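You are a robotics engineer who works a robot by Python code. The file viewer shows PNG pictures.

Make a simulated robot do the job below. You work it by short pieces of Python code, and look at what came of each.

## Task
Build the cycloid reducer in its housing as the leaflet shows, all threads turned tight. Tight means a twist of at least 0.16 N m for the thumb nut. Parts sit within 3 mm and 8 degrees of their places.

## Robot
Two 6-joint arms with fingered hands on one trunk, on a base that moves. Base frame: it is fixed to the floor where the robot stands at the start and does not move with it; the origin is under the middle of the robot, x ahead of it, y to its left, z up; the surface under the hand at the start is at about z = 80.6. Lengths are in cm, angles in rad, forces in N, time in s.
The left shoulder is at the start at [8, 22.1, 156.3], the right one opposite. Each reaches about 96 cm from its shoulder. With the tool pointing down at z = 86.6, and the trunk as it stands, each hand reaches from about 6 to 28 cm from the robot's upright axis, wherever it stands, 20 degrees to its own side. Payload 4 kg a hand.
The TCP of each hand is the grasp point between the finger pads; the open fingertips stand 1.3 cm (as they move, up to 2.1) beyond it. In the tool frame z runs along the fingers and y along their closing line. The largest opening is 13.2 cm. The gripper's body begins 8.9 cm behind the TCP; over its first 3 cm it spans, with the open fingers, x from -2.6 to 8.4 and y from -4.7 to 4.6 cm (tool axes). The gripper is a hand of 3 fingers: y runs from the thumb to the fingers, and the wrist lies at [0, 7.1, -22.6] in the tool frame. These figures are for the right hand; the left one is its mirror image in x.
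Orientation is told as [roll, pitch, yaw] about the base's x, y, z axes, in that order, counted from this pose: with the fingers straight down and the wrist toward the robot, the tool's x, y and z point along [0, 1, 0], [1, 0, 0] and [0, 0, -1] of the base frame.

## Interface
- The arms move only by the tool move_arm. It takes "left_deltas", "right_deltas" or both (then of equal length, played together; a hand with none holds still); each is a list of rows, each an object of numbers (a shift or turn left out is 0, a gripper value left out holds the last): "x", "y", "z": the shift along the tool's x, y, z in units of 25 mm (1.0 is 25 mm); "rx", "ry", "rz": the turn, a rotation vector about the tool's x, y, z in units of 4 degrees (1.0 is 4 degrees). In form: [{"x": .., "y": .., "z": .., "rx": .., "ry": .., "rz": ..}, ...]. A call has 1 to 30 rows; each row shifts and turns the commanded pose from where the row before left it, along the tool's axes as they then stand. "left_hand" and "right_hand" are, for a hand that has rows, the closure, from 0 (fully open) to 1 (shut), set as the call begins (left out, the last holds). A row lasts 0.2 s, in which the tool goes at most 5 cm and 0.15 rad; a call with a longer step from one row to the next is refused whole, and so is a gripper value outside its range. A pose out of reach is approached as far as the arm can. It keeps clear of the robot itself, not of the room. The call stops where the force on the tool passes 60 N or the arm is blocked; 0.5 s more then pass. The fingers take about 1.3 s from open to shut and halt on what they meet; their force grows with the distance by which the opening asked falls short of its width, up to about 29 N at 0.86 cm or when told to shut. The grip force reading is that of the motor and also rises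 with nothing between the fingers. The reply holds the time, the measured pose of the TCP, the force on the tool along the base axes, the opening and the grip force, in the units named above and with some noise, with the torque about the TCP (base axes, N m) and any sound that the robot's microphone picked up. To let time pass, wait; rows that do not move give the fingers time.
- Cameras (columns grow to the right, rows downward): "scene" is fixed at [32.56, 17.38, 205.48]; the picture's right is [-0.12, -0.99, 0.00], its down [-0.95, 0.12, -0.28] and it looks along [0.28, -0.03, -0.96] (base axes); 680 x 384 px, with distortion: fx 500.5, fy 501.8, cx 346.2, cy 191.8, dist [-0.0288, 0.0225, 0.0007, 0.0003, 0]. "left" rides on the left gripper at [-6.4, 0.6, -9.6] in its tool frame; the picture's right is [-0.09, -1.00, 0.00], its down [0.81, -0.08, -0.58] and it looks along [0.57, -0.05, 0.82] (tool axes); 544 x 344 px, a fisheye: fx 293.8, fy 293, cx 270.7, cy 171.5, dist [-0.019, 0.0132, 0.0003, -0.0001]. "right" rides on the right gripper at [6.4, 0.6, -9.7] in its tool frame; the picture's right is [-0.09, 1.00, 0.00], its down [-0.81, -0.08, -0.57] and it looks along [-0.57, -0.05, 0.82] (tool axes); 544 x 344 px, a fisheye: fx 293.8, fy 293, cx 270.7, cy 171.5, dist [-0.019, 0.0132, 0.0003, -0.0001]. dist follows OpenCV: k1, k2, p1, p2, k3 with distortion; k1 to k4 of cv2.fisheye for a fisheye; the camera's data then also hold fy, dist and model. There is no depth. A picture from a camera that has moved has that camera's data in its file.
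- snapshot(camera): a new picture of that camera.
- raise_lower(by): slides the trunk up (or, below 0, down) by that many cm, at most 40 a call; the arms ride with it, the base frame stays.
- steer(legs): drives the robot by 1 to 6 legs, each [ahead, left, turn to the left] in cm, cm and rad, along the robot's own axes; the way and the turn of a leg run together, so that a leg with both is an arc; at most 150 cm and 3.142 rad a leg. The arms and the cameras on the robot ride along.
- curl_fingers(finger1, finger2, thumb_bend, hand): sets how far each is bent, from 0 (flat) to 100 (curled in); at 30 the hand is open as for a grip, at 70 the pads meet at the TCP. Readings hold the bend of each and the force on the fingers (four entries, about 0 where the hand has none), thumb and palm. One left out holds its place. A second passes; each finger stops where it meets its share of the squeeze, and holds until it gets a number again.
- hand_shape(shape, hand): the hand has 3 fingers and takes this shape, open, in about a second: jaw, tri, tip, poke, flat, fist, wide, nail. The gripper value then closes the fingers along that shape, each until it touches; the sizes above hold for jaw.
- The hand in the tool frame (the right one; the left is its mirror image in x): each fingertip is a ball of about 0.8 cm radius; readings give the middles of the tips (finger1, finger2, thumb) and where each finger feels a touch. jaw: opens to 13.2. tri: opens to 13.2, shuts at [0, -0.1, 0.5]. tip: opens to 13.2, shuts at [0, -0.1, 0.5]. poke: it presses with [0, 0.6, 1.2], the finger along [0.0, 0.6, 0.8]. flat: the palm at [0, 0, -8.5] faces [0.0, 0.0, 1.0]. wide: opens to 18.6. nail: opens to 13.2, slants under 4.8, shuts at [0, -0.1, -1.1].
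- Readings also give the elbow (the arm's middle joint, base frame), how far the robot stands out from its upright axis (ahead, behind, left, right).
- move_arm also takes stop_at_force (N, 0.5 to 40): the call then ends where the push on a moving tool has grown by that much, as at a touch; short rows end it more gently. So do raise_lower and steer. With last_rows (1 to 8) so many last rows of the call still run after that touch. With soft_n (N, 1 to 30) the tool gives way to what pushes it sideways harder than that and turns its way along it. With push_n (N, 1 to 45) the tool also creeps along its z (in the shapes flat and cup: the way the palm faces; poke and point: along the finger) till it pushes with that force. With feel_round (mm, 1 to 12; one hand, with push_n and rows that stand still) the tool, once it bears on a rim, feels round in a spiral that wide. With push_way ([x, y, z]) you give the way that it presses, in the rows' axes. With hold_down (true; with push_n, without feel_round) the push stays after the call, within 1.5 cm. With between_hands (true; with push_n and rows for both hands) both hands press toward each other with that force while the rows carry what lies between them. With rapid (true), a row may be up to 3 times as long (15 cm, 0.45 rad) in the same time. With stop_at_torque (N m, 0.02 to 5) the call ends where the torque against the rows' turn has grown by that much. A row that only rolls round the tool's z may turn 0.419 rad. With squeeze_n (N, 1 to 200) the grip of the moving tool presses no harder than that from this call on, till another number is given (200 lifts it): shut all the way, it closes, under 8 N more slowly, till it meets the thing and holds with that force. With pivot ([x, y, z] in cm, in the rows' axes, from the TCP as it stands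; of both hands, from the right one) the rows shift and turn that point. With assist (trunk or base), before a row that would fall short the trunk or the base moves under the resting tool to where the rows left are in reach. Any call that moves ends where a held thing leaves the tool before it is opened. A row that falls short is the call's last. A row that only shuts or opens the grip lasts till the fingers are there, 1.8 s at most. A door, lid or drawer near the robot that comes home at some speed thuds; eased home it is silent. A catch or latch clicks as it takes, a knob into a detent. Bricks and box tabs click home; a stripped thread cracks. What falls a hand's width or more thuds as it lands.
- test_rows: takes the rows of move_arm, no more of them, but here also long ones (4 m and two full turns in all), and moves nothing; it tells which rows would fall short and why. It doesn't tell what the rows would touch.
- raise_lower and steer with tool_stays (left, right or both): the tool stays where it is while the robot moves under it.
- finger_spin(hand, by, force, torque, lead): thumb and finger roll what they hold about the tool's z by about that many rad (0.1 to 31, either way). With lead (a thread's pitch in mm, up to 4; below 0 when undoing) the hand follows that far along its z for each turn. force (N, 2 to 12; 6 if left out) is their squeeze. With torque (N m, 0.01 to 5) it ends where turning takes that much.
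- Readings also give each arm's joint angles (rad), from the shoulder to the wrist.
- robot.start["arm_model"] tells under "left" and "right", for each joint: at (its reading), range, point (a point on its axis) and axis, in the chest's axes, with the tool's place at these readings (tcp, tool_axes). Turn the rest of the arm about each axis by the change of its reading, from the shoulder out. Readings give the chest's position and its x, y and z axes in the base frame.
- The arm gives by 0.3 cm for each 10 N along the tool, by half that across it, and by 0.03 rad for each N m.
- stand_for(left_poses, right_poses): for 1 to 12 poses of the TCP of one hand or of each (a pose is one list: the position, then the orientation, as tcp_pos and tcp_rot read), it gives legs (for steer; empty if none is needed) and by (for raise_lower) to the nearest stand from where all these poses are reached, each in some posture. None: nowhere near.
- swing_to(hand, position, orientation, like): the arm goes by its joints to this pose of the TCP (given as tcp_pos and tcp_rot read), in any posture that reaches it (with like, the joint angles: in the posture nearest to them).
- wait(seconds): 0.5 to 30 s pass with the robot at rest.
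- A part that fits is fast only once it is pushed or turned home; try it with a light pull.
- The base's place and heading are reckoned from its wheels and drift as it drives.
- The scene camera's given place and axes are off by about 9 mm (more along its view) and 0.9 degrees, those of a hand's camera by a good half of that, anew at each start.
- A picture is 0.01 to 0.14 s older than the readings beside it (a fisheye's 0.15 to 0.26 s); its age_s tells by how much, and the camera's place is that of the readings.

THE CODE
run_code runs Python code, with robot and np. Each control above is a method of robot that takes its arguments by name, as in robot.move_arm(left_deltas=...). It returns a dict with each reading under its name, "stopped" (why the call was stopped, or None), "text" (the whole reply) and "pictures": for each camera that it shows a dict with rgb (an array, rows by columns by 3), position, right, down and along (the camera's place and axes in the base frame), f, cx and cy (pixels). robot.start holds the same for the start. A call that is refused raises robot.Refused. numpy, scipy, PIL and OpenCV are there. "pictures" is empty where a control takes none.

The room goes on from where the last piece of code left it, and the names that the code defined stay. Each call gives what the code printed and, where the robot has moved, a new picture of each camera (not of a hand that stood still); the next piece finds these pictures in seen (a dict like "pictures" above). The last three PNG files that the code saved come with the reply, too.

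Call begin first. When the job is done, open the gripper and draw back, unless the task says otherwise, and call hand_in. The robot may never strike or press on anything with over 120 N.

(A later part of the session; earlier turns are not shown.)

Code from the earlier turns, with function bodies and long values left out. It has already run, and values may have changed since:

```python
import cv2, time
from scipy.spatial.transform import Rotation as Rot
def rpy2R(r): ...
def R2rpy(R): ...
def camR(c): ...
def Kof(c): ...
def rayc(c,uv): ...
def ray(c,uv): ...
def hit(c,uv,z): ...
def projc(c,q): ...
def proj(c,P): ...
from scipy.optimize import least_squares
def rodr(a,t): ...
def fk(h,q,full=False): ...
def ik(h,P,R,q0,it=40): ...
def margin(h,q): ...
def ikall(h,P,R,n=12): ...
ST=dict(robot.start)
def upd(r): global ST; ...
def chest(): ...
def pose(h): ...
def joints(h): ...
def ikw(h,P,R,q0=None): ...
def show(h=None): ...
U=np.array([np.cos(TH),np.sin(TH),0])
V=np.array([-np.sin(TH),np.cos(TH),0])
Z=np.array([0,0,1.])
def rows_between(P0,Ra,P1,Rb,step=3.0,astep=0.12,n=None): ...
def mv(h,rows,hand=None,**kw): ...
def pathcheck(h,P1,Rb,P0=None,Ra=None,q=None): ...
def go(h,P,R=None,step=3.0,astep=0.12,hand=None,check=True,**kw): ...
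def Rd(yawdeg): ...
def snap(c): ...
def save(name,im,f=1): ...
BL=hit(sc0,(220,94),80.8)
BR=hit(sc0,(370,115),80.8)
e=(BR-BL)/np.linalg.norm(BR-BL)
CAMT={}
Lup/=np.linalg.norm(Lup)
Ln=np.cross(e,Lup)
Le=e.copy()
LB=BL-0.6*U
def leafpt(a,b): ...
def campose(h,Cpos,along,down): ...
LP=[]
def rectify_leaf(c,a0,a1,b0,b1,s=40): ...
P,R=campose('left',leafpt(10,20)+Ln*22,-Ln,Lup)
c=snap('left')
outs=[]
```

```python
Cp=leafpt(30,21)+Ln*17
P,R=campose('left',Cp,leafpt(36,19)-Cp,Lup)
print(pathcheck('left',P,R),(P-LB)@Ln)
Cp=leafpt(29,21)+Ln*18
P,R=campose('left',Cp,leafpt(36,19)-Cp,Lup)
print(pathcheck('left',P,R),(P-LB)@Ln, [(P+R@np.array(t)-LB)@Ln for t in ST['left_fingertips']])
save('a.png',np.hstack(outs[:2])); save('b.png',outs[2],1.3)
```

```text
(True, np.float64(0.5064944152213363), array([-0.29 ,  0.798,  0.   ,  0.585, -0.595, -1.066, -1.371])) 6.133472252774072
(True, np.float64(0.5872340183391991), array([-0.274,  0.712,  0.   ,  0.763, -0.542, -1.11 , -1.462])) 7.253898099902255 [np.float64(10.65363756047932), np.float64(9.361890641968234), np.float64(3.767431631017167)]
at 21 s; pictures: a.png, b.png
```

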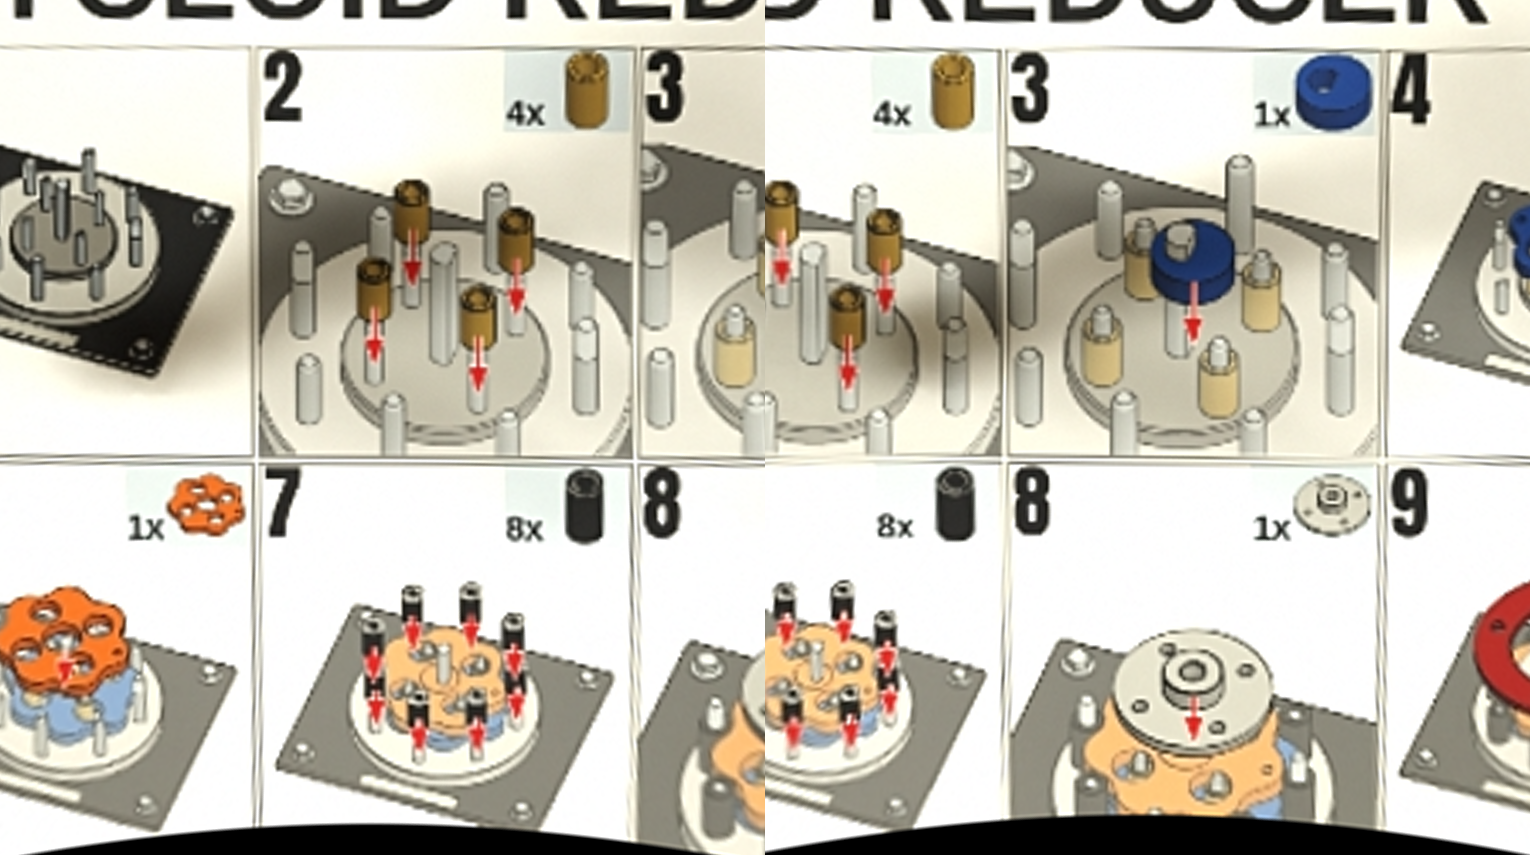

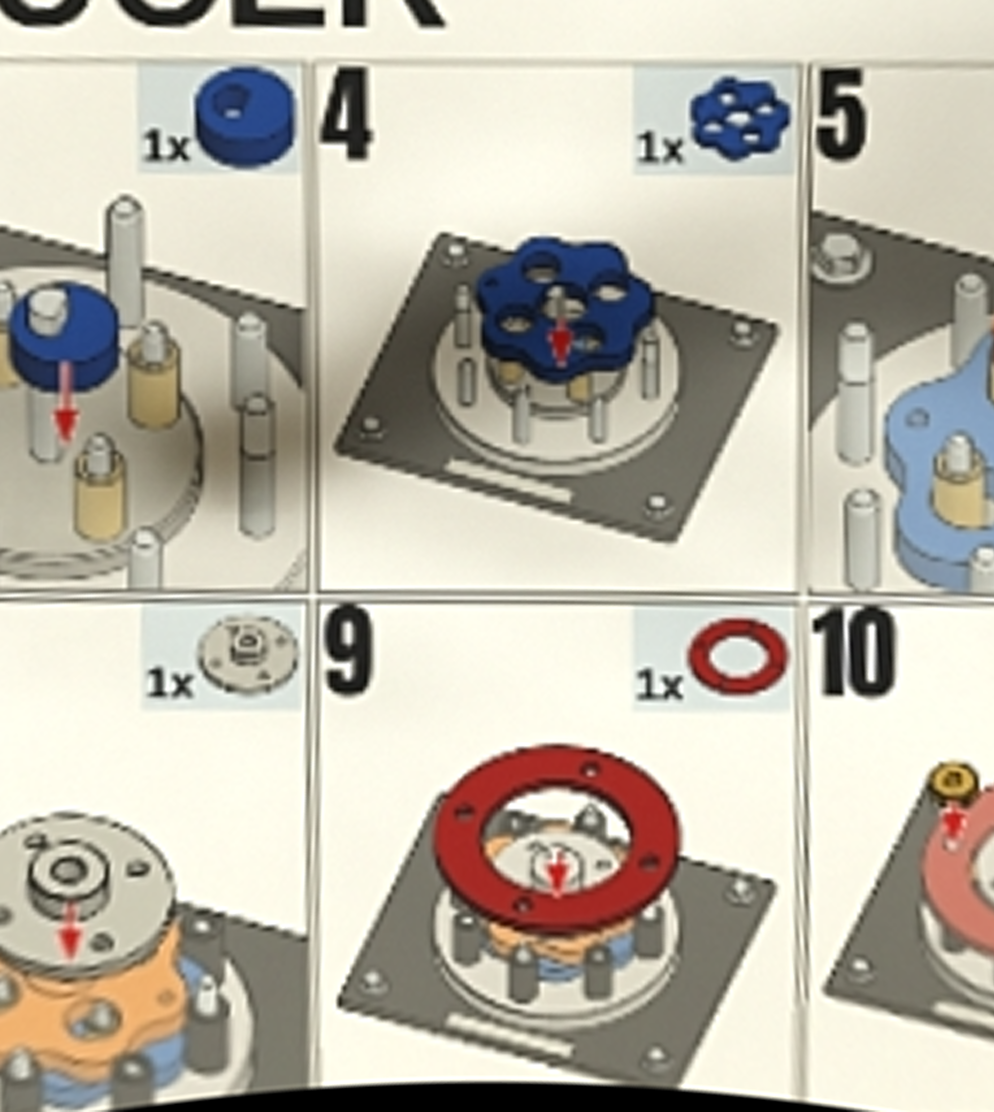

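```python
go('left',P,R); robot.wait(seconds=0.5); c=snap('left'); LP.append(c)
o1=rectify_leaf(c,25,42,9,28,45)
outs2=[]
for a,b in [(27,11),(17,9),(7,11)]:
    Cp=leafpt(a,b)+Ln*19
    P,R=campose('left',Cp,leafpt(a+(4 if a>20 else 0),b)-Cp,Lup)
    ok=pathcheck('left',P,R); print(P,ok[:2])
    if not ok[0]: continue
    go('left',P,R); robot.wait(seconds=0.5); c=snap('left'); LP.append(c)
    a2=a+(5 if a>20 else 0)
    outs2.append(rectify_leaf(c,a2-10,a2+10,0,19,45))
save('a.png',np.hstack([o1,outs2[0]])); save('b.png',np.hstack(outs2[1:]))
```

```text
[91.67  16.169 93.954] (True, np.float64(0.7742266907073492))
[94.253 28.331 92.099] (True, np.float64(0.7620166560153216))
[97.943 37.673 93.812] (True, np.float64(0.766802560914931))
at 30 s; pictures: scene, left, a.png, b.png
```

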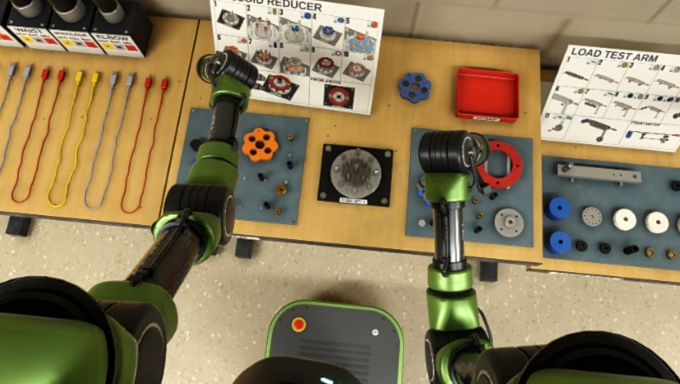

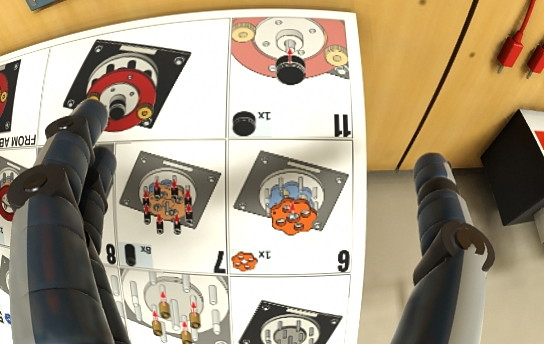

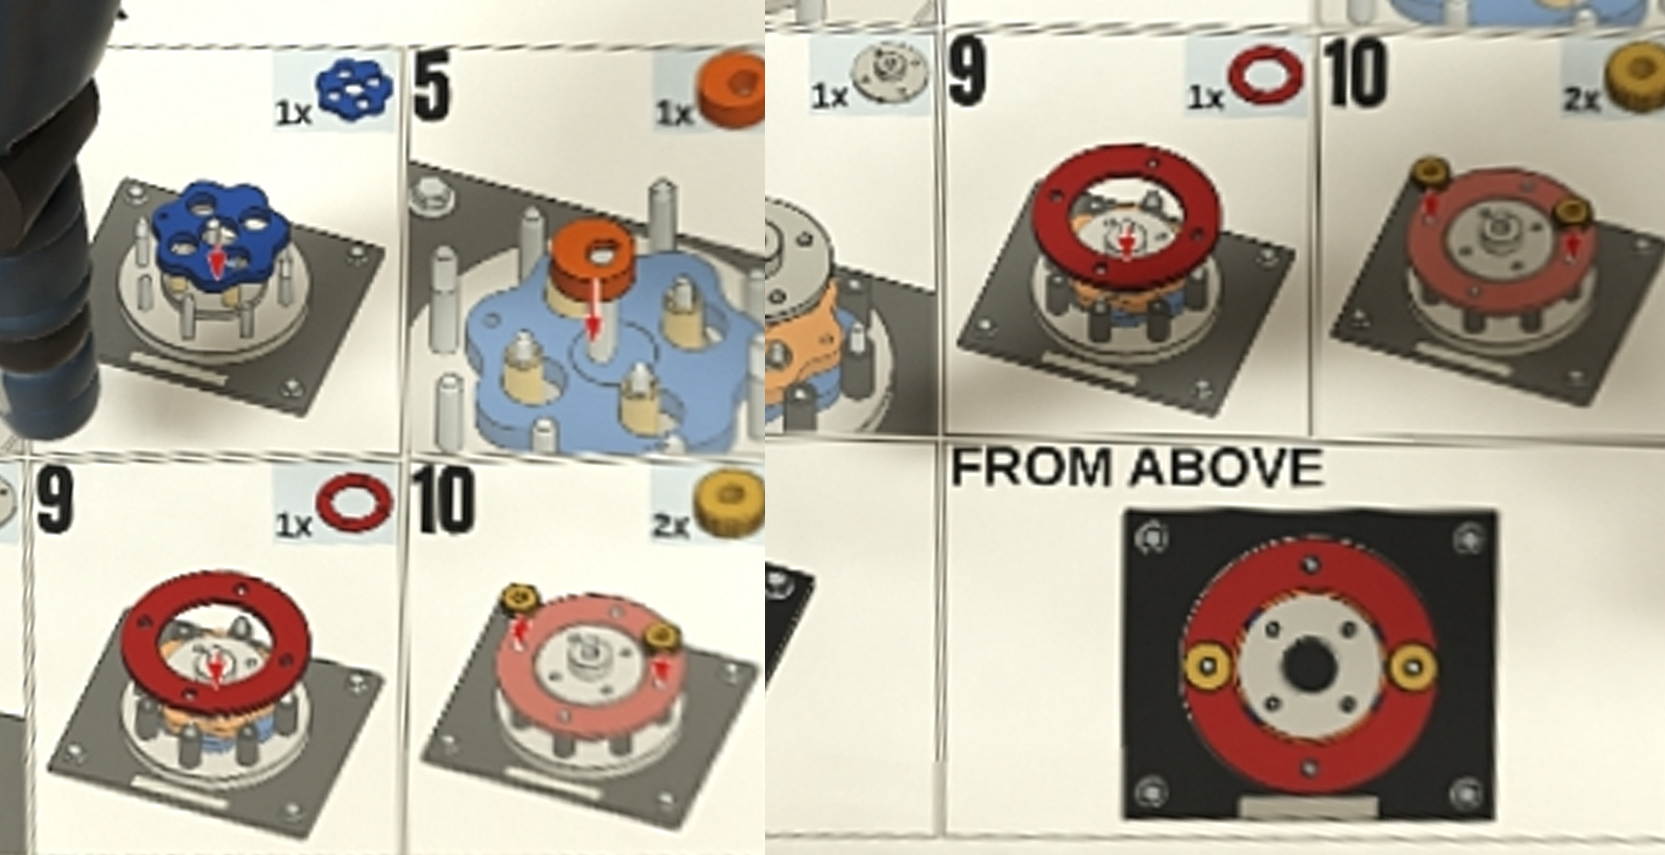

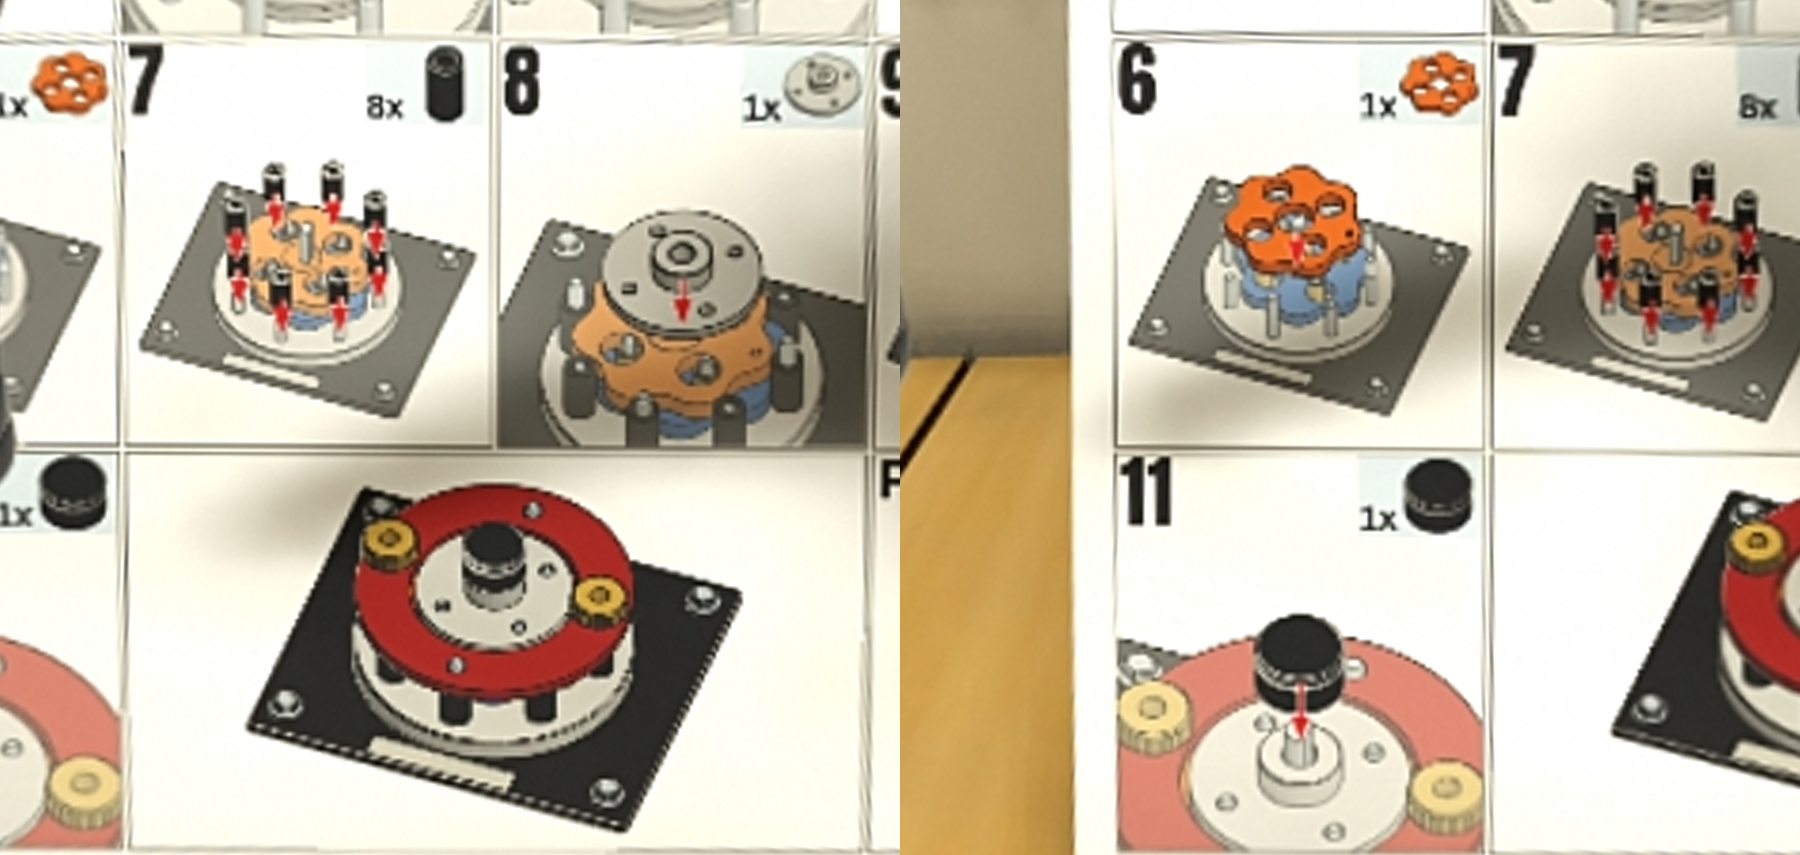

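```python
def still(h,sec=0.5,n=1):
    Ps=[];Rs=[]
    for i in range(n):
        upd(robot.wait(seconds=sec)); P,R=pose(h); Ps.append(P);Rs.append(R)
    return np.mean(Ps,0),Rot.from_matrix(Rs).mean().as_matrix()
DB={'left':[],'right':[]}
def shot(h,tag='',n=2,store=True):
    P,R=still(h,0.5,n); c=dict(snap(h)); c['P']=P;c['R']=R;c['tag']=tag;c['h']=h;c['q']=joints(h);c['chest']=chest()
    if store: DB[h].append(c)
    return c
def lookpose(h,T,dist,along,pref=None,verbose=False):
    along=np.array(along,float); along/=np.linalg.norm(along); best=None
    P0,Ra=pose(h)
    for a in np.arange(0,360,15):
        dn=np.array([np.cos(np.radians(a)),np.sin(np.radians(a)),0.001])
        P,R=campose(h,np.array(T)-along*dist,along,dn)
        ang=np.linalg.norm(Rot.from_matrix(Ra.T@R).as_rotvec())
        if ang>2.2 or R[2,2]>-0.55: continue
        ok,mm,q=pathcheck(h,P,R)
        if not ok: continue
        s=min(margin(h,q),0.3)*4+min(mm,0.2)*3-0.2*ang-(0 if pref is None else 0.02*abs((a-pref+180)%360-180))
        if best is None or s>best[0]: best=(s,a,P,R,q)
    if verbose and best: print(best[1],best[2],R2rpy(best[3]),best[4])
    return None if best is None else (best[2],best[3])
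go('left',[85,35,104],Rd(-130))
H0=np.array([72.5,9.3,83.])
Ps=[];
for i in range(8):
    upd(robot.wait(seconds=0.5)); Ps.append(ST['left_tcp_pos']+ST['left_tcp_rot']+ST['left_ft_force']+ST['left_wrist_torque'])
print(np.mean(Ps,0),np.std(Ps,0))
p=lookpose('left',H0,20,-Z,verbose=True)
go('left',*p); c=shot('left','H top'); save('a.png',c['rgb'][50:300,140:400],5); show('left')
```

```text
[ 84.767  34.899 103.882  -0.004  -0.001  -2.265  -0.212   0.075   0.075   0.011  -0.005  -0.007] [0.015 0.003 0.007 0.    0.    0.    0.679 0.659 0.604 0.017 0.017 0.012]
255 [72.446  9.553 91.341] [-0.612 -0.054  2.801] [-0.748  0.477  0.     0.769 -0.912 -1.116 -2.396]
left t 39.5 pos [73.22, 10.98, 92.41] rot [-0.584, -0.033, 2.868] F [0.5, -0.4, 0.4] T [0.04, -0.01, 0.03] w 13.2 gf 0.0 q [-0.717, 0.426, 0.0, 0.892, -0.89, -1.168, -2.407] stop None
at 39 s; pictures: scene, left, a.png
```

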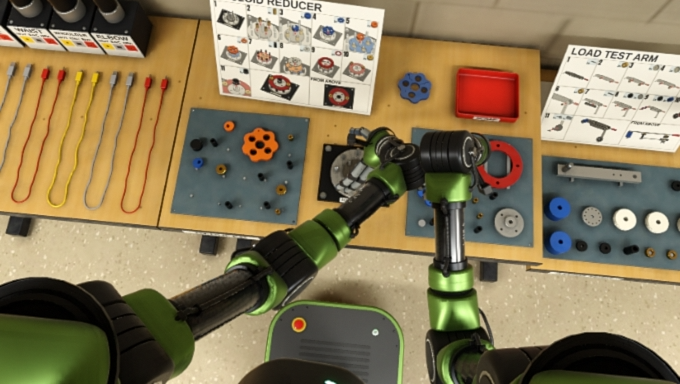

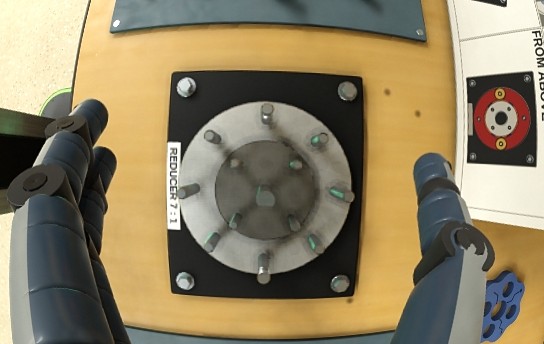

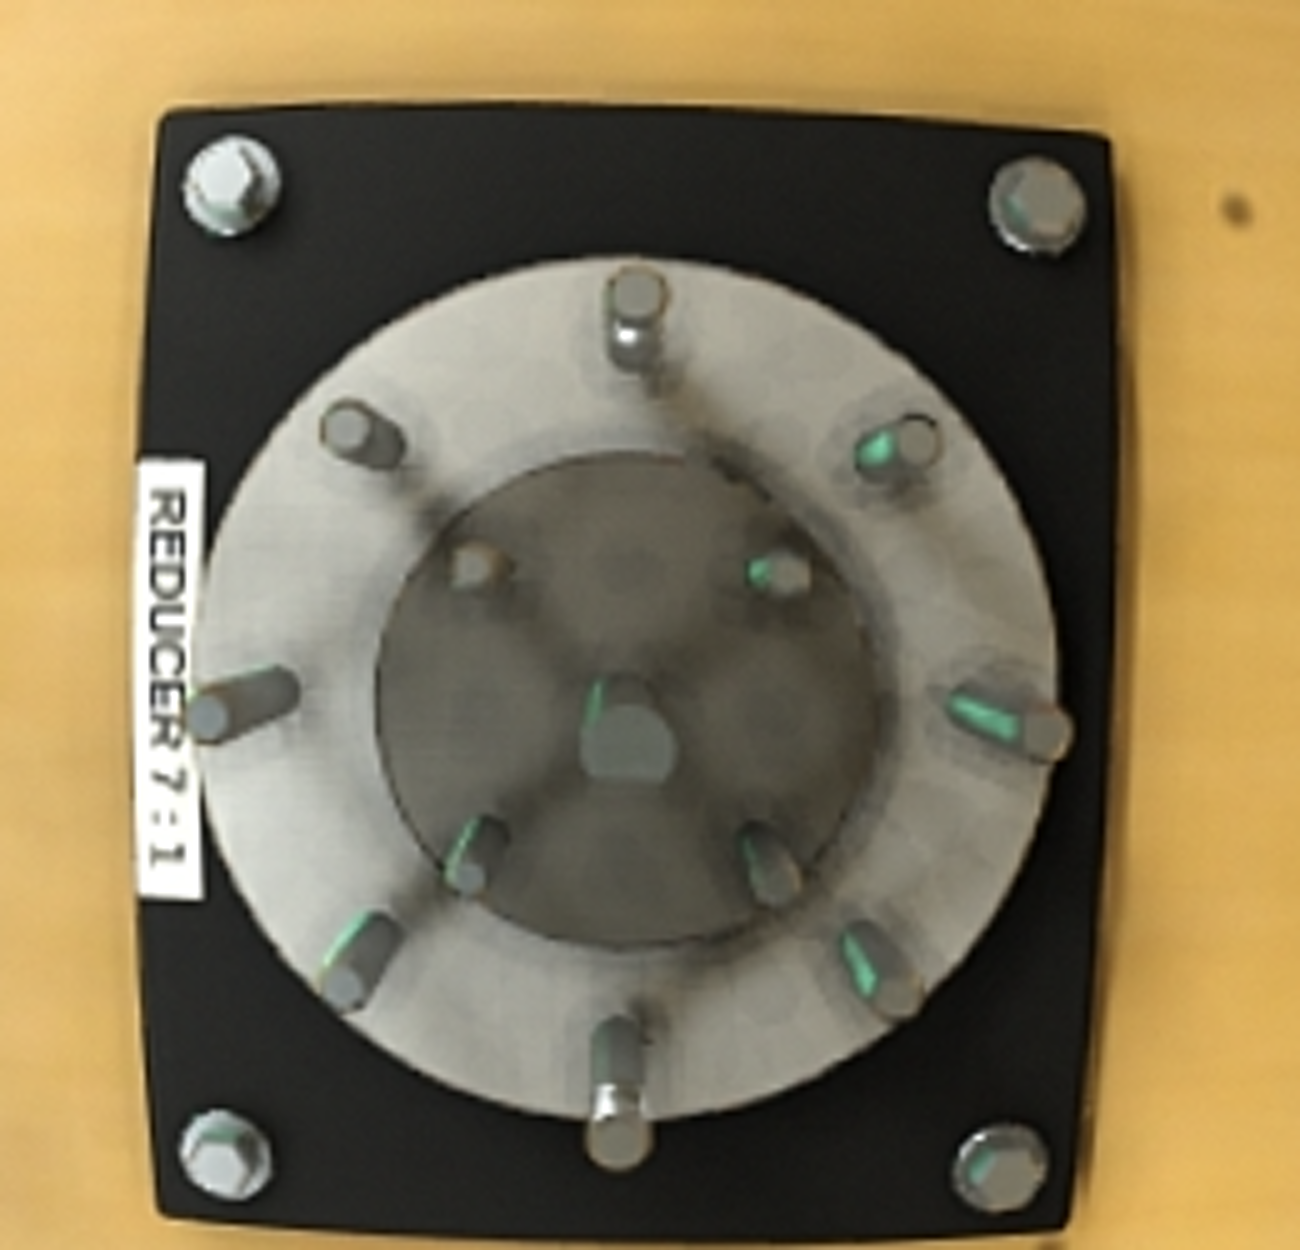

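```python
print(ST['text'])
go('right',[48,-32,106],Rd(110)); show('right')
for i in range(3):
    P,R=still('right'); print(P,np.degrees(R2rpy(R)))
    go('right',[48,-32,106],Rd(110)); show('right')
for i in range(3):
    mv('right',[{}]); show('right')
print(ST['text'])
```

```text
t: 39.5
left_tcp_pos: [73.22, 10.98, 92.41]
left_tcp_rot: [-0.584, -0.033, 2.868]
left_ft_force: [0.5, -0.4, 0.4]
left_mean force: [0.06, -0.07, 0.33]
left_wrist_torque: [0.04, -0.01, 0.03]
left_gripper_width: 13.2
left_grip_force: 0.0
left_shape: jaw
left_bend: [30.0, 30.0, 30.0]
left_finger forces: [0.1, 0.0, 0.1, 0.0, 0.0, 0.1]
left_fingertips: [[-1.16, 7.35, 0.48], [1.19, 7.42, 0.44], [0.01, -7.52, 0.48]]
left_joint angles: [-0.717, 0.426, 0.0, 0.892, -0.89, -1.168, -2.407]
left_elbow: [44.19, 26.46, 123.63]
right_tcp_pos: [62.59, -9.8, 105.9]
right_tcp_rot: [0.002, -0.004, 1.983]
right_ft_force: [0.1, -0.4, -0.6]
right_mean force: [-0.11, -0.12, 0.54]
right_wrist_torque: [0.0, 0.0, -0.02]
right_gripper_width: 13.2
right_grip_force: 0.0
right_shape: jaw
right_bend: [30.0, 30.0, 30.0]
right_finger forces: [0.0, 0.1, 0.0, 0.0, 0.0, 0.1]
right_fingertips: [[1.2, 7.33, 0.47], [-1.23, 7.36, 0.48], [-0.04, -7.49, 0.43]]
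right_joint angles: [-0.159, -0.017, 0.0, 1.99, -0.611, -1.606, -2.176]
right_elbow: [26.57, -1.28, 118.8]
trunk travel left (down, up): [-81.6, 2.4]
robot x, y, heading: [20.1, 21.79, -0.215]
stands out: [62.7, 29.0, 32.1, 30.4]
chest position: [20.69, 21.87, 156.27]
chest axes: [[0.9776, -0.2103, -0.0021], [0.2103, 0.9776, 0.0008], [0.0019, -0.0012, 1.0]]
right t 42.4 pos [48.32, -31.86, 105.99] rot [0.001, -0.001, 1.921] F [-0.5, 0.5, 0.3] T [-0.01, 0.01, -0.01] w 13.2 gf 0.0 q [0.609, -0.112, 0.0, 2.089, -0.262, -1.326, -2.765] stop None
[ 48.32 -31.84 105.99] [  0.057  -0.115 110.065]
right t 43.4 pos [47.88, -32.04, 106.11] rot [0.001, -0.001, 1.921] F [0.2, 0.4, -0.4] T [-0.01, 0.02, -0.03] w 13.2 gf 0.2 q [0.616, -0.115, 0.0, 2.096, -0.255, -1.328, -2.773] stop None
[ 47.89 -32.04 106.1 ] [  0.057  -0.057 110.065]
right t 44.7 pos [48.06, -31.98, 106.01] rot [-0.002, 0.006, 1.921] F [-0.3, -0.4, 0.1] T [0.01, 0.01, 0.02] w 13.2 gf 0.1 q [0.614, -0.119, 0.0, 2.094, -0.258, -1.318, -2.77] stop None
[ 48.04 -31.98 106.02] [ -0.172   0.516 110.065]
right t 45.6 pos [47.76, -31.99, 105.96] rot [0.001, -0.005, 1.922] F [0.2, 0.3, -0.4] T [0.02, -0.03, 0.04] w 13.2 gf 0.1 q [0.62, -0.113, 0.0, 2.093, -0.253, -1.328, -2.775] stop None
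right t 45.9 pos [47.77, -32.0, 105.96] rot [0.001, -0.005, 1.922] F [0.0, 0.0, 0.6] T [-0.01, 0.02, -0.01] w 13.2 gf 0.0 q [0.618, -0.113, 0.0, 2.093, -0.255, -1.328, -2.775] stop None
right t 46.2 pos [47.77, -32.0, 105.97] rot [0.001, -0.005, 1.922] F [0.2, 0.6, 0.6] T [-0.01, -0.04, 0.01] w 13.2 gf 0.1 q [0.618, -0.113, 0.0, 2.093, -0.255, -1.328, -2.775] stop None
right t 46.5 pos [47.78, -32.0, 105.97] rot [0.001, -0.005, 1.922] F [-0.6, -0.6, 0.1] T [-0.01, -0.01, 0.03] w 13.2 gf 0.2 q [0.618, -0.113, 0.0, 2.093, -0.255, -1.328, -2.775] stop None
t: 46.5
left_tcp_pos: [73.13, 11.01, 92.29]
left_tcp_rot: [-0.583, -0.035, 2.867]
left_ft_force: [0.6, 0.0, 0.9]
left_mean force: [-0.4, -0.15, 0.35]
left_wrist_torque: [-0.02, -0.01, -0.01]
left_gripper_width: 13.2
left_grip_force: 0.0
left_shape: jaw
left_bend: [30.0, 30.0, 30.0]
left_finger forces: [0.0, 0.0, 0.1, 0.0, 0.0, 0.0]
left_fingertips: [[-1.16, 7.35, 0.48], [1.19, 7.42, 0.44], [0.01, -7.52, 0.48]]
left_joint angles: [-0.717, 0.428, 0.0, 0.892, -0.89, -1.166, -2.407]
left_elbow: [44.19, 26.46, 123.63]
right_tcp_pos: [47.78, -32.0, 105.97]
right_tcp_rot: [0.001, -0.005, 1.922]
right_ft_force: [-0.6, -0.6, 0.1]
right_mean force: [-0.05, 0.16, -0.58]
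right_wrist_torque: [-0.01, -0.01, 0.03]
right_gripper_width: 13.2
right_grip_force: 0.2
right_shape: jaw
right_bend: [30.0, 30.0, 30.0]
right_finger forces: [0.0, 0.1, 0.1, 0.0, 0.1, 0.0]
right_fingertips: [[1.2, 7.33, 0.47], [-1.23, 7.36, 0.48], [-0.04, -7.49, 0.43]]
right_joint angles: [0.618, -0.113, 0.0, 2.093, -0.255, -1.328, -2.775]
right_elbow: [23.27, -0.74, 118.48]
right joints allow a turn about the tool's z of: [1.222, -0.175]
trunk travel left (down, up): [-81.6, 2.4]
robot x, y, heading: [20.1, 21.79, -0.215]
stands out: [62.7, 29.0, 32.0, 54.8]
chest position: [20.55, 21.79, 156.42]
chest axes: [[0.9776, -0.2103, -0.0019], [0.2103, 0.9776, 0.0012], [0.0016, -0.0016, 1.0]]
at 47 s; pictures: scene, right
```

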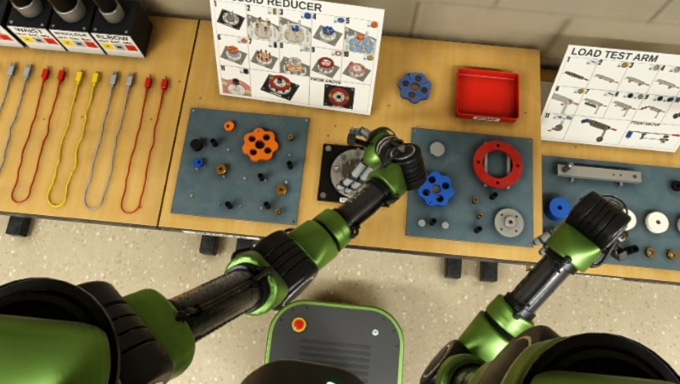

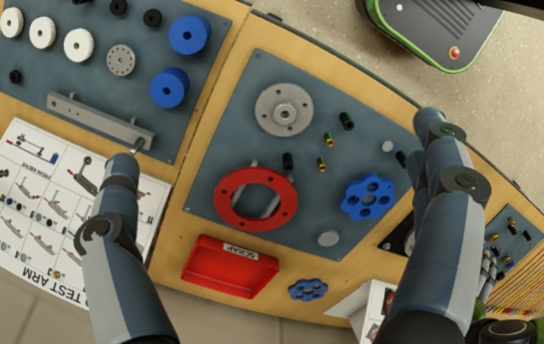

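```python
go('left',[72,16,96],Rd(-150)); show('left')
def relrow(h,d,w=(0,0,0),R=None):
    if R is None: R=pose(h)[1]
    s=R.T@np.array(d,float)/2.5; a=R.T@np.array(w,float)/np.radians(4)
    return dict(x=float(s[0]),y=float(s[1]),z=float(s[2]),rx=float(a[0]),ry=float(a[1]),rz=float(a[2]))
cum=np.zeros(3)
P0,_=still('left')
log=[]
for d in [(0,0,0)]*2+[(0.05,0,0)]*5+[(-0.05,0,0)]*5+[(0,0.05,0)]*5+[(0,-0.05,0)]*5+[(0,0,-0.1)]*4+[(0,0,0.1)]*4:
    mv('left',[relrow('left',d)]); cum+=d
    a=np.array(ST['left_tcp_pos'])
    c=shot('left',n=1,store=False); log.append(c)
    print(cum,a-P0,c['P']-P0,ST['left_tcp_rot'],ST['left_joint angles'],ST['chest position'])
```

```text
left t 49.6 pos [71.95, 16.12, 96.05] rot [0.004, 0.002, -2.618] F [-0.2, -0.3, 0.3] T [0.0, -0.04, -0.02] w 13.2 gf 0.0 q [-0.515, 0.155, 0.0, 1.491, -0.667, -1.422, -1.864] stop None
[0. 0. 0.] [0. 0. 0.] [ 0.01 -0.01  0.  ] [0.004, 0.002, -2.618] [-0.515, 0.155, 0.0, 1.491, -0.667, -1.422, -1.864] [20.62, 21.69, 156.35]
[0. 0. 0.] [ 0.01 -0.01  0.  ] [ 0.   -0.01  0.  ] [0.004, 0.002, -2.618] [-0.515, 0.155, 0.0, 1.491, -0.667, -1.422, -1.864] [20.62, 21.69, 156.35]
[0.05 0.   0.  ] [ 0.   -0.01  0.  ] [ 0.   -0.01  0.  ] [0.004, 0.002, -2.618] [-0.515, 0.155, 0.0, 1.491, -0.667, -1.422, -1.864] [20.62, 21.69, 156.35]
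[0.1 0.  0. ] [ 0.19 -0.08 -0.12] [ 0.2  -0.08 -0.12] [0.004, 0.002, -2.618] [-0.513, 0.157, 0.0, 1.485, -0.667, -1.419, -1.864] [20.62, 21.69, 156.35]
[0.15 0.   0.  ] [ 0.2  -0.02 -0.07] [ 0.21 -0.02 -0.07] [0.004, 0.002, -2.618] [-0.511, 0.159, 0.0, 1.484, -0.667, -1.419, -1.866] [20.62, 21.69, 156.35]
[0.2 0.  0. ] [ 0.21 -0.02 -0.07] [ 0.2  -0.02 -0.07] [0.004, 0.002, -2.618] [-0.511, 0.159, 0.0, 1.484, -0.667, -1.419, -1.866] [20.62, 21.69, 156.35]
[0.25 0.   0.  ] [ 0.4  -0.04 -0.04] [ 0.41 -0.04 -0.03] [0.004, 0.002, -2.618] [-0.511, 0.161, 0.0, 1.484, -0.667, -1.419, -1.866] [20.62, 21.69, 156.35]
[0.2 0.  0. ] [ 0.41 -0.04 -0.04] [ 0.41 -0.04 -0.04] [0.004, 0.002, -2.618] [-0.511, 0.161, 0.0, 1.484, -0.667, -1.419, -1.866] [20.62, 21.69, 156.35]
[0.15 0.   0.  ] [ 0.17 -0.1  -0.06] [ 0.16 -0.1  -0.07] [0.004, 0.002, -2.618] [-0.511, 0.159, 0.0, 1.487, -0.667, -1.421, -1.866] [20.62, 21.69, 156.35]
[0.1 0.  0. ] [ 0.16 -0.1  -0.11] [ 0.12  0.05 -0.08] [0.004, 0.002, -2.618] [-0.511, 0.157, 0.0, 1.485, -0.667, -1.419, -1.866] [20.62, 21.69, 156.35]
[0.05 0.   0.  ] [ 0.07  0.05 -0.13] [ 0.06  0.05 -0.14] [0.004, 0.002, -2.618] [-0.513, 0.155, 0.0, 1.491, -0.667, -1.421, -1.866] [20.62, 21.69, 156.35]
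[0. 0. 0.] [ 0.   -0.05 -0.02] [ 0.   -0.06 -0.02] [0.004, 0.002, -2.618] [-0.515, 0.157, 0.0, 1.491, -0.667, -1.422, -1.864] [20.62, 21.7, 156.35]
[0.   0.05 0.  ] [-0.01 -0.05 -0.07] [ 0.05  0.02 -0.07] [0.004, 0.002, -2.618] [-0.515, 0.155, 0.0, 1.489, -0.667, -1.421, -1.864] [20.62, 21.69, 156.35]
[0.  0.1 0. ] [ 0.01 -0.01 -0.02] [ 0.01  0.   -0.02] [0.004, 0.002, -2.618] [-0.513, 0.154, 0.0, 1.492, -0.667, -1.421, -1.866] [20.62, 21.69, 156.35]
[0.   0.15 0.  ] [ 0.01  0.01 -0.07] [ 0.    0.11 -0.07] [0.004, 0.002, -2.618] [-0.513, 0.154, 0.0, 1.491, -0.667, -1.419, -1.866] [20.62, 21.69, 156.35]
[0.  0.2 0. ] [ 0.01  0.1  -0.05] [ 0.    0.12 -0.03] [0.004, 0.002, -2.618] [-0.511, 0.154, 0.0, 1.492, -0.667, -1.421, -1.866] [20.62, 21.69, 156.35]
[0.   0.25 0.  ] [ 0.09  0.24 -0.24] [ 0.07  0.24 -0.22] [0.004, 0.002, -2.618] [-0.51, 0.15, 0.0, 1.494, -0.667, -1.419, -1.868] [20.62, 21.69, 156.35]
[0.  0.2 0. ] [-0.11 -0.01 -0.09] [-0.11 -0.02 -0.09] [0.004, 0.002, -2.618] [-0.511, 0.152, 0.0, 1.494, -0.667, -1.421, -1.866] [20.62, 21.7, 156.35]
[0.   0.15 0.  ] [ 0.07  0.1  -0.11] [ 0.05  0.14 -0.1 ] [0.004, 0.002, -2.618] [-0.511, 0.154, 0.0, 1.491, -0.667, -1.421, -1.866] [20.62, 21.69, 156.35]
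[0.  0.1 0. ] [ 0.05  0.14 -0.1 ] [ 0.05  0.14 -0.1 ] [0.004, 0.002, -2.618] [-0.511, 0.154, 0.0, 1.491, -0.667, -1.421, -1.866] [20.62, 21.69, 156.35]
[0.   0.05 0.  ] [ 0.04  0.06 -0.06] [ 0.03  0.05 -0.06] [0.004, 0.002, -2.618] [-0.515, 0.155, 0.0, 1.491, -0.667, -1.422, -1.864] [20.62, 21.7, 156.35]
[0. 0. 0.] [ 0.04  0.05 -0.07] [ 0.03  0.06 -0.13] [0.004, 0.002, -2.618] [-0.513, 0.155, 0.0, 1.489, -0.667, -1.421, -1.864] [20.62, 21.69, 156.35]
[ 0.   0.  -0.1] [ 0.03  0.06 -0.14] [ 0.03 -0.08 -0.28] [0.004, 0.002, -2.618] [-0.513, 0.155, 0.0, 1.487, -0.667, -1.419, -1.862] [20.62, 21.69, 156.35]
[ 0.   0.  -0.2] [ 0.04 -0.08 -0.29] [-0.03  0.1  -0.39] [0.004, 0.002, -2.618] [-0.513, 0.154, 0.0, 1.484, -0.667, -1.415, -1.861] [20.62, 21.69, 156.35]
[ 0.   0.  -0.3] [ 0.05  0.03 -0.4 ] [ 0.05  0.01 -0.41] [0.004, 0.002, -2.618] [-0.513, 0.157, 0.0, 1.477, -0.668, -1.412, -1.857] [20.62, 21.69, 156.35]
[ 0.   0.  -0.4] [ 0.15  0.1  -0.53] [ 0.14  0.11 -0.55] [0.004, 0.002, -2.618] [-0.513, 0.157, 0.0, 1.475, -0.668, -1.41, -1.857] [20.62, 21.69, 156.35]
[ 0.   0.  -0.3] [ 0.14  0.11 -0.54] [ 0.13  0.13 -0.49] [0.004, 0.002, -2.618] [-0.513, 0.155, 0.0, 1.478, -0.667, -1.412, -1.859] [20.62, 21.69, 156.35]
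[ 0.   0.  -0.2] [ 0.09  0.13 -0.41] [ 0.09  0.13 -0.4 ] [0.004, 0.002, -2.618] [-0.513, 0.155, 0.0, 1.484, -0.667, -1.415, -1.861] [20.62, 21.69, 156.35]
[ 0.   0.  -0.1] [ 0.09  0.13 -0.38] [ 0.08  0.14 -0.36] [0.004, 0.002, -2.618] [-0.513, 0.155, 0.0, 1.485, -0.667, -1.417, -1.862] [20.62, 21.69, 156.35]
[ 0.  0. -0.] [ 0.14 -0.03 -0.23] [ 0.14 -0.04 -0.21] [0.004, 0.002, -2.618] [-0.515, 0.155, 0.0, 1.487, -0.667, -1.421, -1.862] [20.62, 21.69, 156.35]
at 79 s; pictures: scene, left
```

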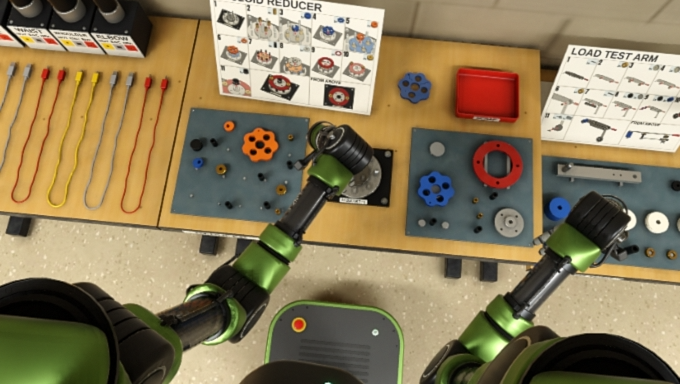

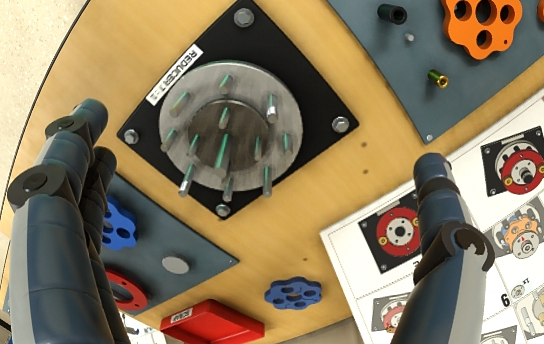

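```python
def gray(im): return cv2.cvtColor(im,cv2.COLOR_RGB2GRAY)
g0=gray(log[0]['rgb'])
mask=np.zeros_like(g0); mask[5:339,120:400]=255; mask[5:140,400:540]=255
pts=cv2.goodFeaturesToTrack(g0,200,0.02,6,mask=mask)
X=hit(log[0],pts.reshape(-1,2),81.5)
cums=np.cumsum([(0,0,0)]*2+[(0.05,0,0)]*5+[(-0.05,0,0)]*5+[(0,0.05,0)]*5+[(0,-0.05,0)]*5+[(0,0,-0.1)]*4+[(0,0,0.1)]*4,0)
for c,cm in zip(log,cums):
    p1,st,er=cv2.calcOpticalFlowPyrLK(g0,gray(c['rgb']),pts,None,winSize=(15,15),maxLevel=2)
    p1=p1.reshape(-1,2)
    f=lambda t:(proj(log[0],X-t)-p1).ravel()
    s=least_squares(f,np.zeros(3),loss='soft_l1',f_scale=0.2)
    print(cm,'img',s.x,'read',c['P']-log[0]['P'],'camdata',c['position']-log[0]['position'],np.median(np.abs(s.fun)).round(2))
```

```text
[0. 0. 0.] img [0.002 0.001 0.001] read [0. 0. 0.] camdata [0. 0. 0.] 0.01
[0. 0. 0.] img [ 0.003 -0.002 -0.008] read [-0.01  0.    0.  ] camdata [-0.01  0.01  0.  ] 0.09
[0.05 0.   0.  ] img [ 0.003 -0.003 -0.008] read [-0.01  0.    0.  ] camdata [-0.01  0.    0.  ] 0.13
[0.1 0.  0. ] img [ 0.109 -0.003 -0.08 ] read [ 0.19 -0.07 -0.12] camdata [ 0.19 -0.03 -0.02] 0.2
[0.15 0.   0.  ] img [ 0.2    0.003 -0.023] read [ 0.2  -0.01 -0.07] camdata [ 0.26 -0.11 -0.15] 0.07
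[0.2 0.  0. ] img [ 0.197  0.    -0.022] read [ 0.19 -0.01 -0.07] camdata [ 0.25 -0.11 -0.15] 0.07
[0.25 0.   0.  ] img [0.299 0.004 0.013] read [ 0.4  -0.03 -0.03] camdata [ 0.39  0.13 -0.01] 0.12
[0.2 0.  0. ] img [0.297 0.    0.013] read [ 0.4  -0.03 -0.04] camdata [ 0.39  0.13 -0.02] 0.12
[0.15 0.   0.  ] img [0.183 0.02  0.047] read [ 0.15 -0.09 -0.07] camdata [0.22 0.06 0.  ] 0.22
[0.1 0.  0. ] img [ 0.179  0.046 -0.015] read [ 0.11  0.06 -0.08] camdata [0.18 0.   0.07] 0.07
[0.05 0.   0.  ] img [0.06  0.073 0.014] read [ 0.05  0.06 -0.14] camdata [ 0.14  0.09 -0.12] 0.08
[0. 0. 0.] img [ 0.046 -0.025  0.046] read [-0.01 -0.05 -0.02] camdata [0.02 0.02 0.09] 0.11
[0.   0.05 0.  ] img [ 0.037 -0.005 -0.016] read [ 0.04  0.03 -0.07] camdata [0.26 0.05 0.05] 0.04
[0.  0.1 0. ] img [0.043 0.116 0.028] read [ 0.    0.01 -0.02] camdata [0.1  0.06 0.04] 0.1
[0.   0.15 0.  ] img [ 0.033  0.132 -0.056] read [-0.01  0.12 -0.07] camdata [ 0.19  0.17 -0.04] 0.07
[0.  0.2 0. ] img [ 0.029  0.145 -0.017] read [-0.01  0.13 -0.03] camdata [0.19 0.18 0.  ] 0.09
[0.   0.25 0.  ] img [ 0.016  0.266 -0.045] read [ 0.06  0.25 -0.22] camdata [ 0.1   0.25 -0.1 ] 0.09
[0.  0.2 0. ] img [-0.     0.171 -0.014] read [-0.12 -0.01 -0.09] camdata [0.14 0.26 0.03] 0.13
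[0.   0.15 0.  ] img [ 0.061  0.107 -0.025] read [ 0.04  0.15 -0.1 ] camdata [0.16 0.12 0.05] 0.07
[0.  0.1 0. ] img [ 0.062  0.108 -0.039] read [ 0.04  0.15 -0.1 ] camdata [0.16 0.12 0.05] 0.1
[0.   0.05 0.  ] img [0.041 0.017 0.015] read [ 0.02  0.06 -0.06] camdata [ 0.13 -0.03 -0.03] 0.06
[0. 0. 0.] img [ 0.033  0.03  -0.067] read [ 0.02  0.07 -0.13] camdata [ 0.03  0.03 -0.04] 0.09
[ 0.   0.  -0.1] img [ 0.02   0.052 -0.136] read [ 0.02 -0.07 -0.28] camdata [ 0.26  0.07 -0.19] 0.06
[ 0.   0.  -0.2] img [ 0.016  0.064 -0.21 ] read [-0.04  0.11 -0.39] camdata [ 0.07  0.03 -0.15] 0.07
[ 0.   0.  -0.3] img [ 0.093 -0.003 -0.383] read [ 0.04  0.02 -0.41] camdata [ 0.19  0.   -0.34] 0.09
[ 0.   0.  -0.4] img [ 0.075  0.015 -0.455] read [ 0.13  0.12 -0.55] camdata [ 0.21  0.07 -0.32] 0.11
[ 0.   0.  -0.3] img [ 0.07   0.035 -0.398] read [ 0.12  0.14 -0.49] camdata [ 0.17  0.04 -0.37] 0.09
[ 0.   0.  -0.2] img [ 0.054  0.063 -0.251] read [ 0.08  0.14 -0.4 ] camdata [ 0.13 -0.07 -0.11] 0.12
[ 0.   0.  -0.1] img [ 0.047  0.073 -0.208] read [ 0.07  0.15 -0.36] camdata [ 0.12 -0.05 -0.07] 0.11
[ 0.  0. -0.] img [ 0.036 -0.025 -0.062] read [ 0.13 -0.03 -0.21] camdata [-0.02  0.01 -0.05] 0.06
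at 79 s; pictures: none, as the robot has not moved
```

```python
CMD={h:pose(h) for h in ('left','right')}
def sync(h,a=1.0):
    P,R=pose(h); Pc,Rc=CMD[h]
    w=Rot.from_matrix(Rc.T@R).as_rotvec()
    CMD[h]=(Pc+a*(P-Pc),Rc@Rot.from_rotvec(a*w).as_matrix())
def mv(h,rows,hand=None,quiet=False,**kw):
    a={h+'_deltas':rows}
    if hand is not None: a[h+'_hand']=float(hand)
    r=upd(robot.move_arm(**a,**kw))
    P,R=CMD[h]
    for w in rows:
        P=P+R@np.array([w.get(k,0) for k in 'xyz'])*2.5
        R=R@Rot.from_rotvec(np.radians(4)*np.array([w.get(k,0) for k in ('rx','ry','rz')])).as_matrix()
    CMD[h]=(P,R); Pm,Rm=pose(h)
    err=np.linalg.norm(Pm-P); ea=np.linalg.norm(Rot.from_matrix(R.T@Rm).as_rotvec())
    special=any(k in kw for k in ('push_n','soft_n','pivot'))
    if r['stopped'] or special or err>0.5 or ea>0.03:
        if not quiet and (r['stopped'] or not special): print('  [mv]',h,'stopped:',r['stopped'],'off by',Pm-P,round(ea,3))
        sync(h,1)
    else: sync(h,0.15)
    return r
def go(h,P,R=None,step=3.0,astep=0.12,hand=None,check=True,**kw):
    P0,Ra=CMD[h]
    if R is None: R=Ra
    if check:
        ok,mm,q=pathcheck(h,P,R)
        if not ok: raise Exception(f'path not reachable at {mm} q={q}')
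    rows=rows_between(P0,Ra,P,R,step,astep)
    for i in range(0,len(rows),30):
        r=mv(h,rows[i:i+30],hand,**kw)
        if r['stopped']: break
    return r
def rel(h,d,**kw): return go(h,CMD[h][0]+np.array(d,float),CMD[h][1],check=False,**kw)
def shot(h,tag='',n=1,store=True):
    P,R=still(h,0.5,n); c=dict(snap(h)); c['P']=P;c['R']=R;c['tag']=tag;c['h']=h;c['q']=joints(h);c['cmd']=CMD[h]
    c['tips']=np.array(ST[h+'_fingertips']); c['shape']=ST[h+'_shape']
    if store: DB[h].append(c)
    return c
def B(u,v,z): return H0*[1,1,0]+U*u+V*v+Z*z
def toB(P):
    P=np.array(P); d=P-H0*[1,1,0]; return np.stack([d@U,d@V,d@Z],-1)
def aim(h,T,dist,yaw,roll=0,pitch=0):
    R=Rd(yaw)@Rot.from_euler('xy',[roll,pitch],degrees=True).as_matrix()
    al=R@CAMT[h][1][:,2]
    return np.array(T)-al*dist-R@CAMT[h][0],R
plan=[]
for yaw,roll,pitch,dist,T in [(-150,0,0,24,B(0,0,82)),(-120,0,0,24,B(0,0,82)),(-95,0,-10,23,B(0,0,82)),(-95,0,-25,22,B(0,0,82)),(-120,15,-25,22,B(0,0,82)),(-150,-15,-20,22,B(0,0,82)),(-180,0,-33,21,B(0,0,82)),(-190,0,0,24,B(0,0,82)),(-175,15,5,24,B(0,0,82)),(-140,-12,10,26,B(0,0,82)),
    (-150,0,-20,26,B(0,14,81)),(-150,0,-30,24,B(0,28,81)),(-110,0,-25,24,B(0,28,81)),(-100,0,0,24,B(0,28,81)),(-135,0,0,22,B(-5,22,81)),(-165,0,0,22,B(-5,22,81)),(-165,0,-30,19,B(4,24,81)),(-135,0,-30,19,B(4,35,81)),(-135,0,-30,19,B(-7,32,81)),(-135,0,-30,19,B(-7,20,81))]:
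    P,R=aim('left',T,dist,yaw,roll,pitch); plan.append((P,R))
P0,Ra=pose('left'); q=joints('left')
for P,R in plan:
    ok,mm,q2=pathcheck('left',P,R,P0,Ra,q); print(toB(P),round(np.degrees(np.arccos(-R[2,2]))),ok,round(mm,2),q2)
    if ok: P0,Ra,q=P,R,q2
```

```text
[-5.486  4.81  91.956] 0 True 0.61 [-0.582  0.11   0.     1.425 -0.684 -1.381 -1.743]
[-7.156  1.423 91.956] 0 True 0.27 [-0.663  0.233  0.     1.265 -0.656 -1.736 -1.252]
[-4.851 -1.386 92.16 ] 10 True 0.11 [-0.597  0.555  0.     0.765 -0.427 -1.897 -0.931]
[-1.91  -0.946 92.122] 25 False 0.5 [-0.548  0.868  0.     0.15  -0.366 -1.681 -0.924]
[-2.958 -2.023 91.703] 29 False 0.4 [-0.638  0.752  0.     0.369 -0.537 -1.78  -1.031]
[-0.88   3.164 91.809] 25 True 0.17 [-0.493  0.619  0.     0.642 -0.527 -1.453 -1.876]
[-0.74   0.402 91.306] 33 True 0.46 [-0.728  0.632  0.     0.493 -0.935 -1.249 -2.042]
[-1.11   7.211 91.956] 0 True 0.43 [-0.407  0.082  0.     1.458 -0.351 -0.923 -2.573]
[-5.609  6.668 90.743] 16 True 0.65 [-0.592 -0.108  0.     1.552 -0.882 -0.9   -1.828]
[-7.219  7.466 91.892] 16 True 0.7 [-0.413 -0.025  0.     1.596 -0.445 -1.305 -1.714]
[-3.319 16.287 94.765] 20 True 0.5 [-0.387  0.216  0.     1.33  -0.764 -1.511 -2.113]
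[-1.467 28.423 93.249] 30 True 0.53 [-0.166  0.283  0.     1.142 -0.855 -1.376 -2.281]
[-2.449 27.52  93.089] 25 True 0.3 [-0.075  0.437  0.     0.932 -0.729 -1.71  -1.77 ]
[-7.211 26.89  90.956] 0 True 0.3 [-0.084  0.036  0.     1.482 -0.69  -1.609 -1.444]
[-10.519  24.701  89.321] 0 True 0.47 [-0.136 -0.151  0.     1.63  -0.665 -1.223 -1.856]
[-8.429 27.098 89.321] 0 True 0.46 [ 0.025 -0.168  0.     1.645 -0.372 -0.867 -2.539]
[ 3.133 24.522 88.275] 30 True 0.56 [-0.244  0.423  0.     0.775 -0.925 -1.095 -2.213]
[ 2.988 35.019 88.275] 30 False 1.0 [-0.005  0.815  0.     0.076 -0.965 -1.115 -1.787]
[-8.012 32.019 88.275] 30 True 0.59 [-0.072  0.215  0.     1.084 -0.855 -1.418 -2.075]
[-8.012 20.019 88.275] 30 True 0.42 [-0.335  0.295  0.     0.973 -0.794 -1.583 -1.881]
at 79 s; pictures: none, as the robot has not moved
```

```python
def lowest(h,P,R): return min((P+R@np.array(t))[2] for t in ST[h+'_fingertips'])-0.9
def runplan(h,plan,tag):
    out=[]
    for P,R in plan:
        P=P.copy(); zmin=89.5 if abs(toB(P)[1])<16 else 86.5
        lo=lowest(h,P,R)
        if lo<zmin: P[2]+=zmin-lo
        ok,mm,q=pathcheck(h,P,R)
        if not ok or mm<0.05: print('skip',toB(P)); continue
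        r=go(h,P,R,step=4,astep=0.14)
        out.append(shot(h,tag))
    return out
def sheet(ims,cols=4,f=0.75):
    ims=[cv2.resize(i,None,fx=f,fy=f,interpolation=cv2.INTER_AREA if f<1 else cv2.INTER_CUBIC) for i in ims]
    while len(ims)%cols: ims.append(np.zeros_like(ims[0]))
    return np.vstack([np.hstack(ims[i:i+cols]) for i in range(0,len(ims),cols)])
DB['left']=[]
o=runplan('left',plan,'cal')
save('a.png',sheet([c['rgb'] for c in o]))
```

```text
skip [-1.91  -0.946 92.122]
skip [-2.958 -2.023 93.029]
skip [ 2.988 35.019 88.376]
at 112 s; pictures: scene, left, a.png
```

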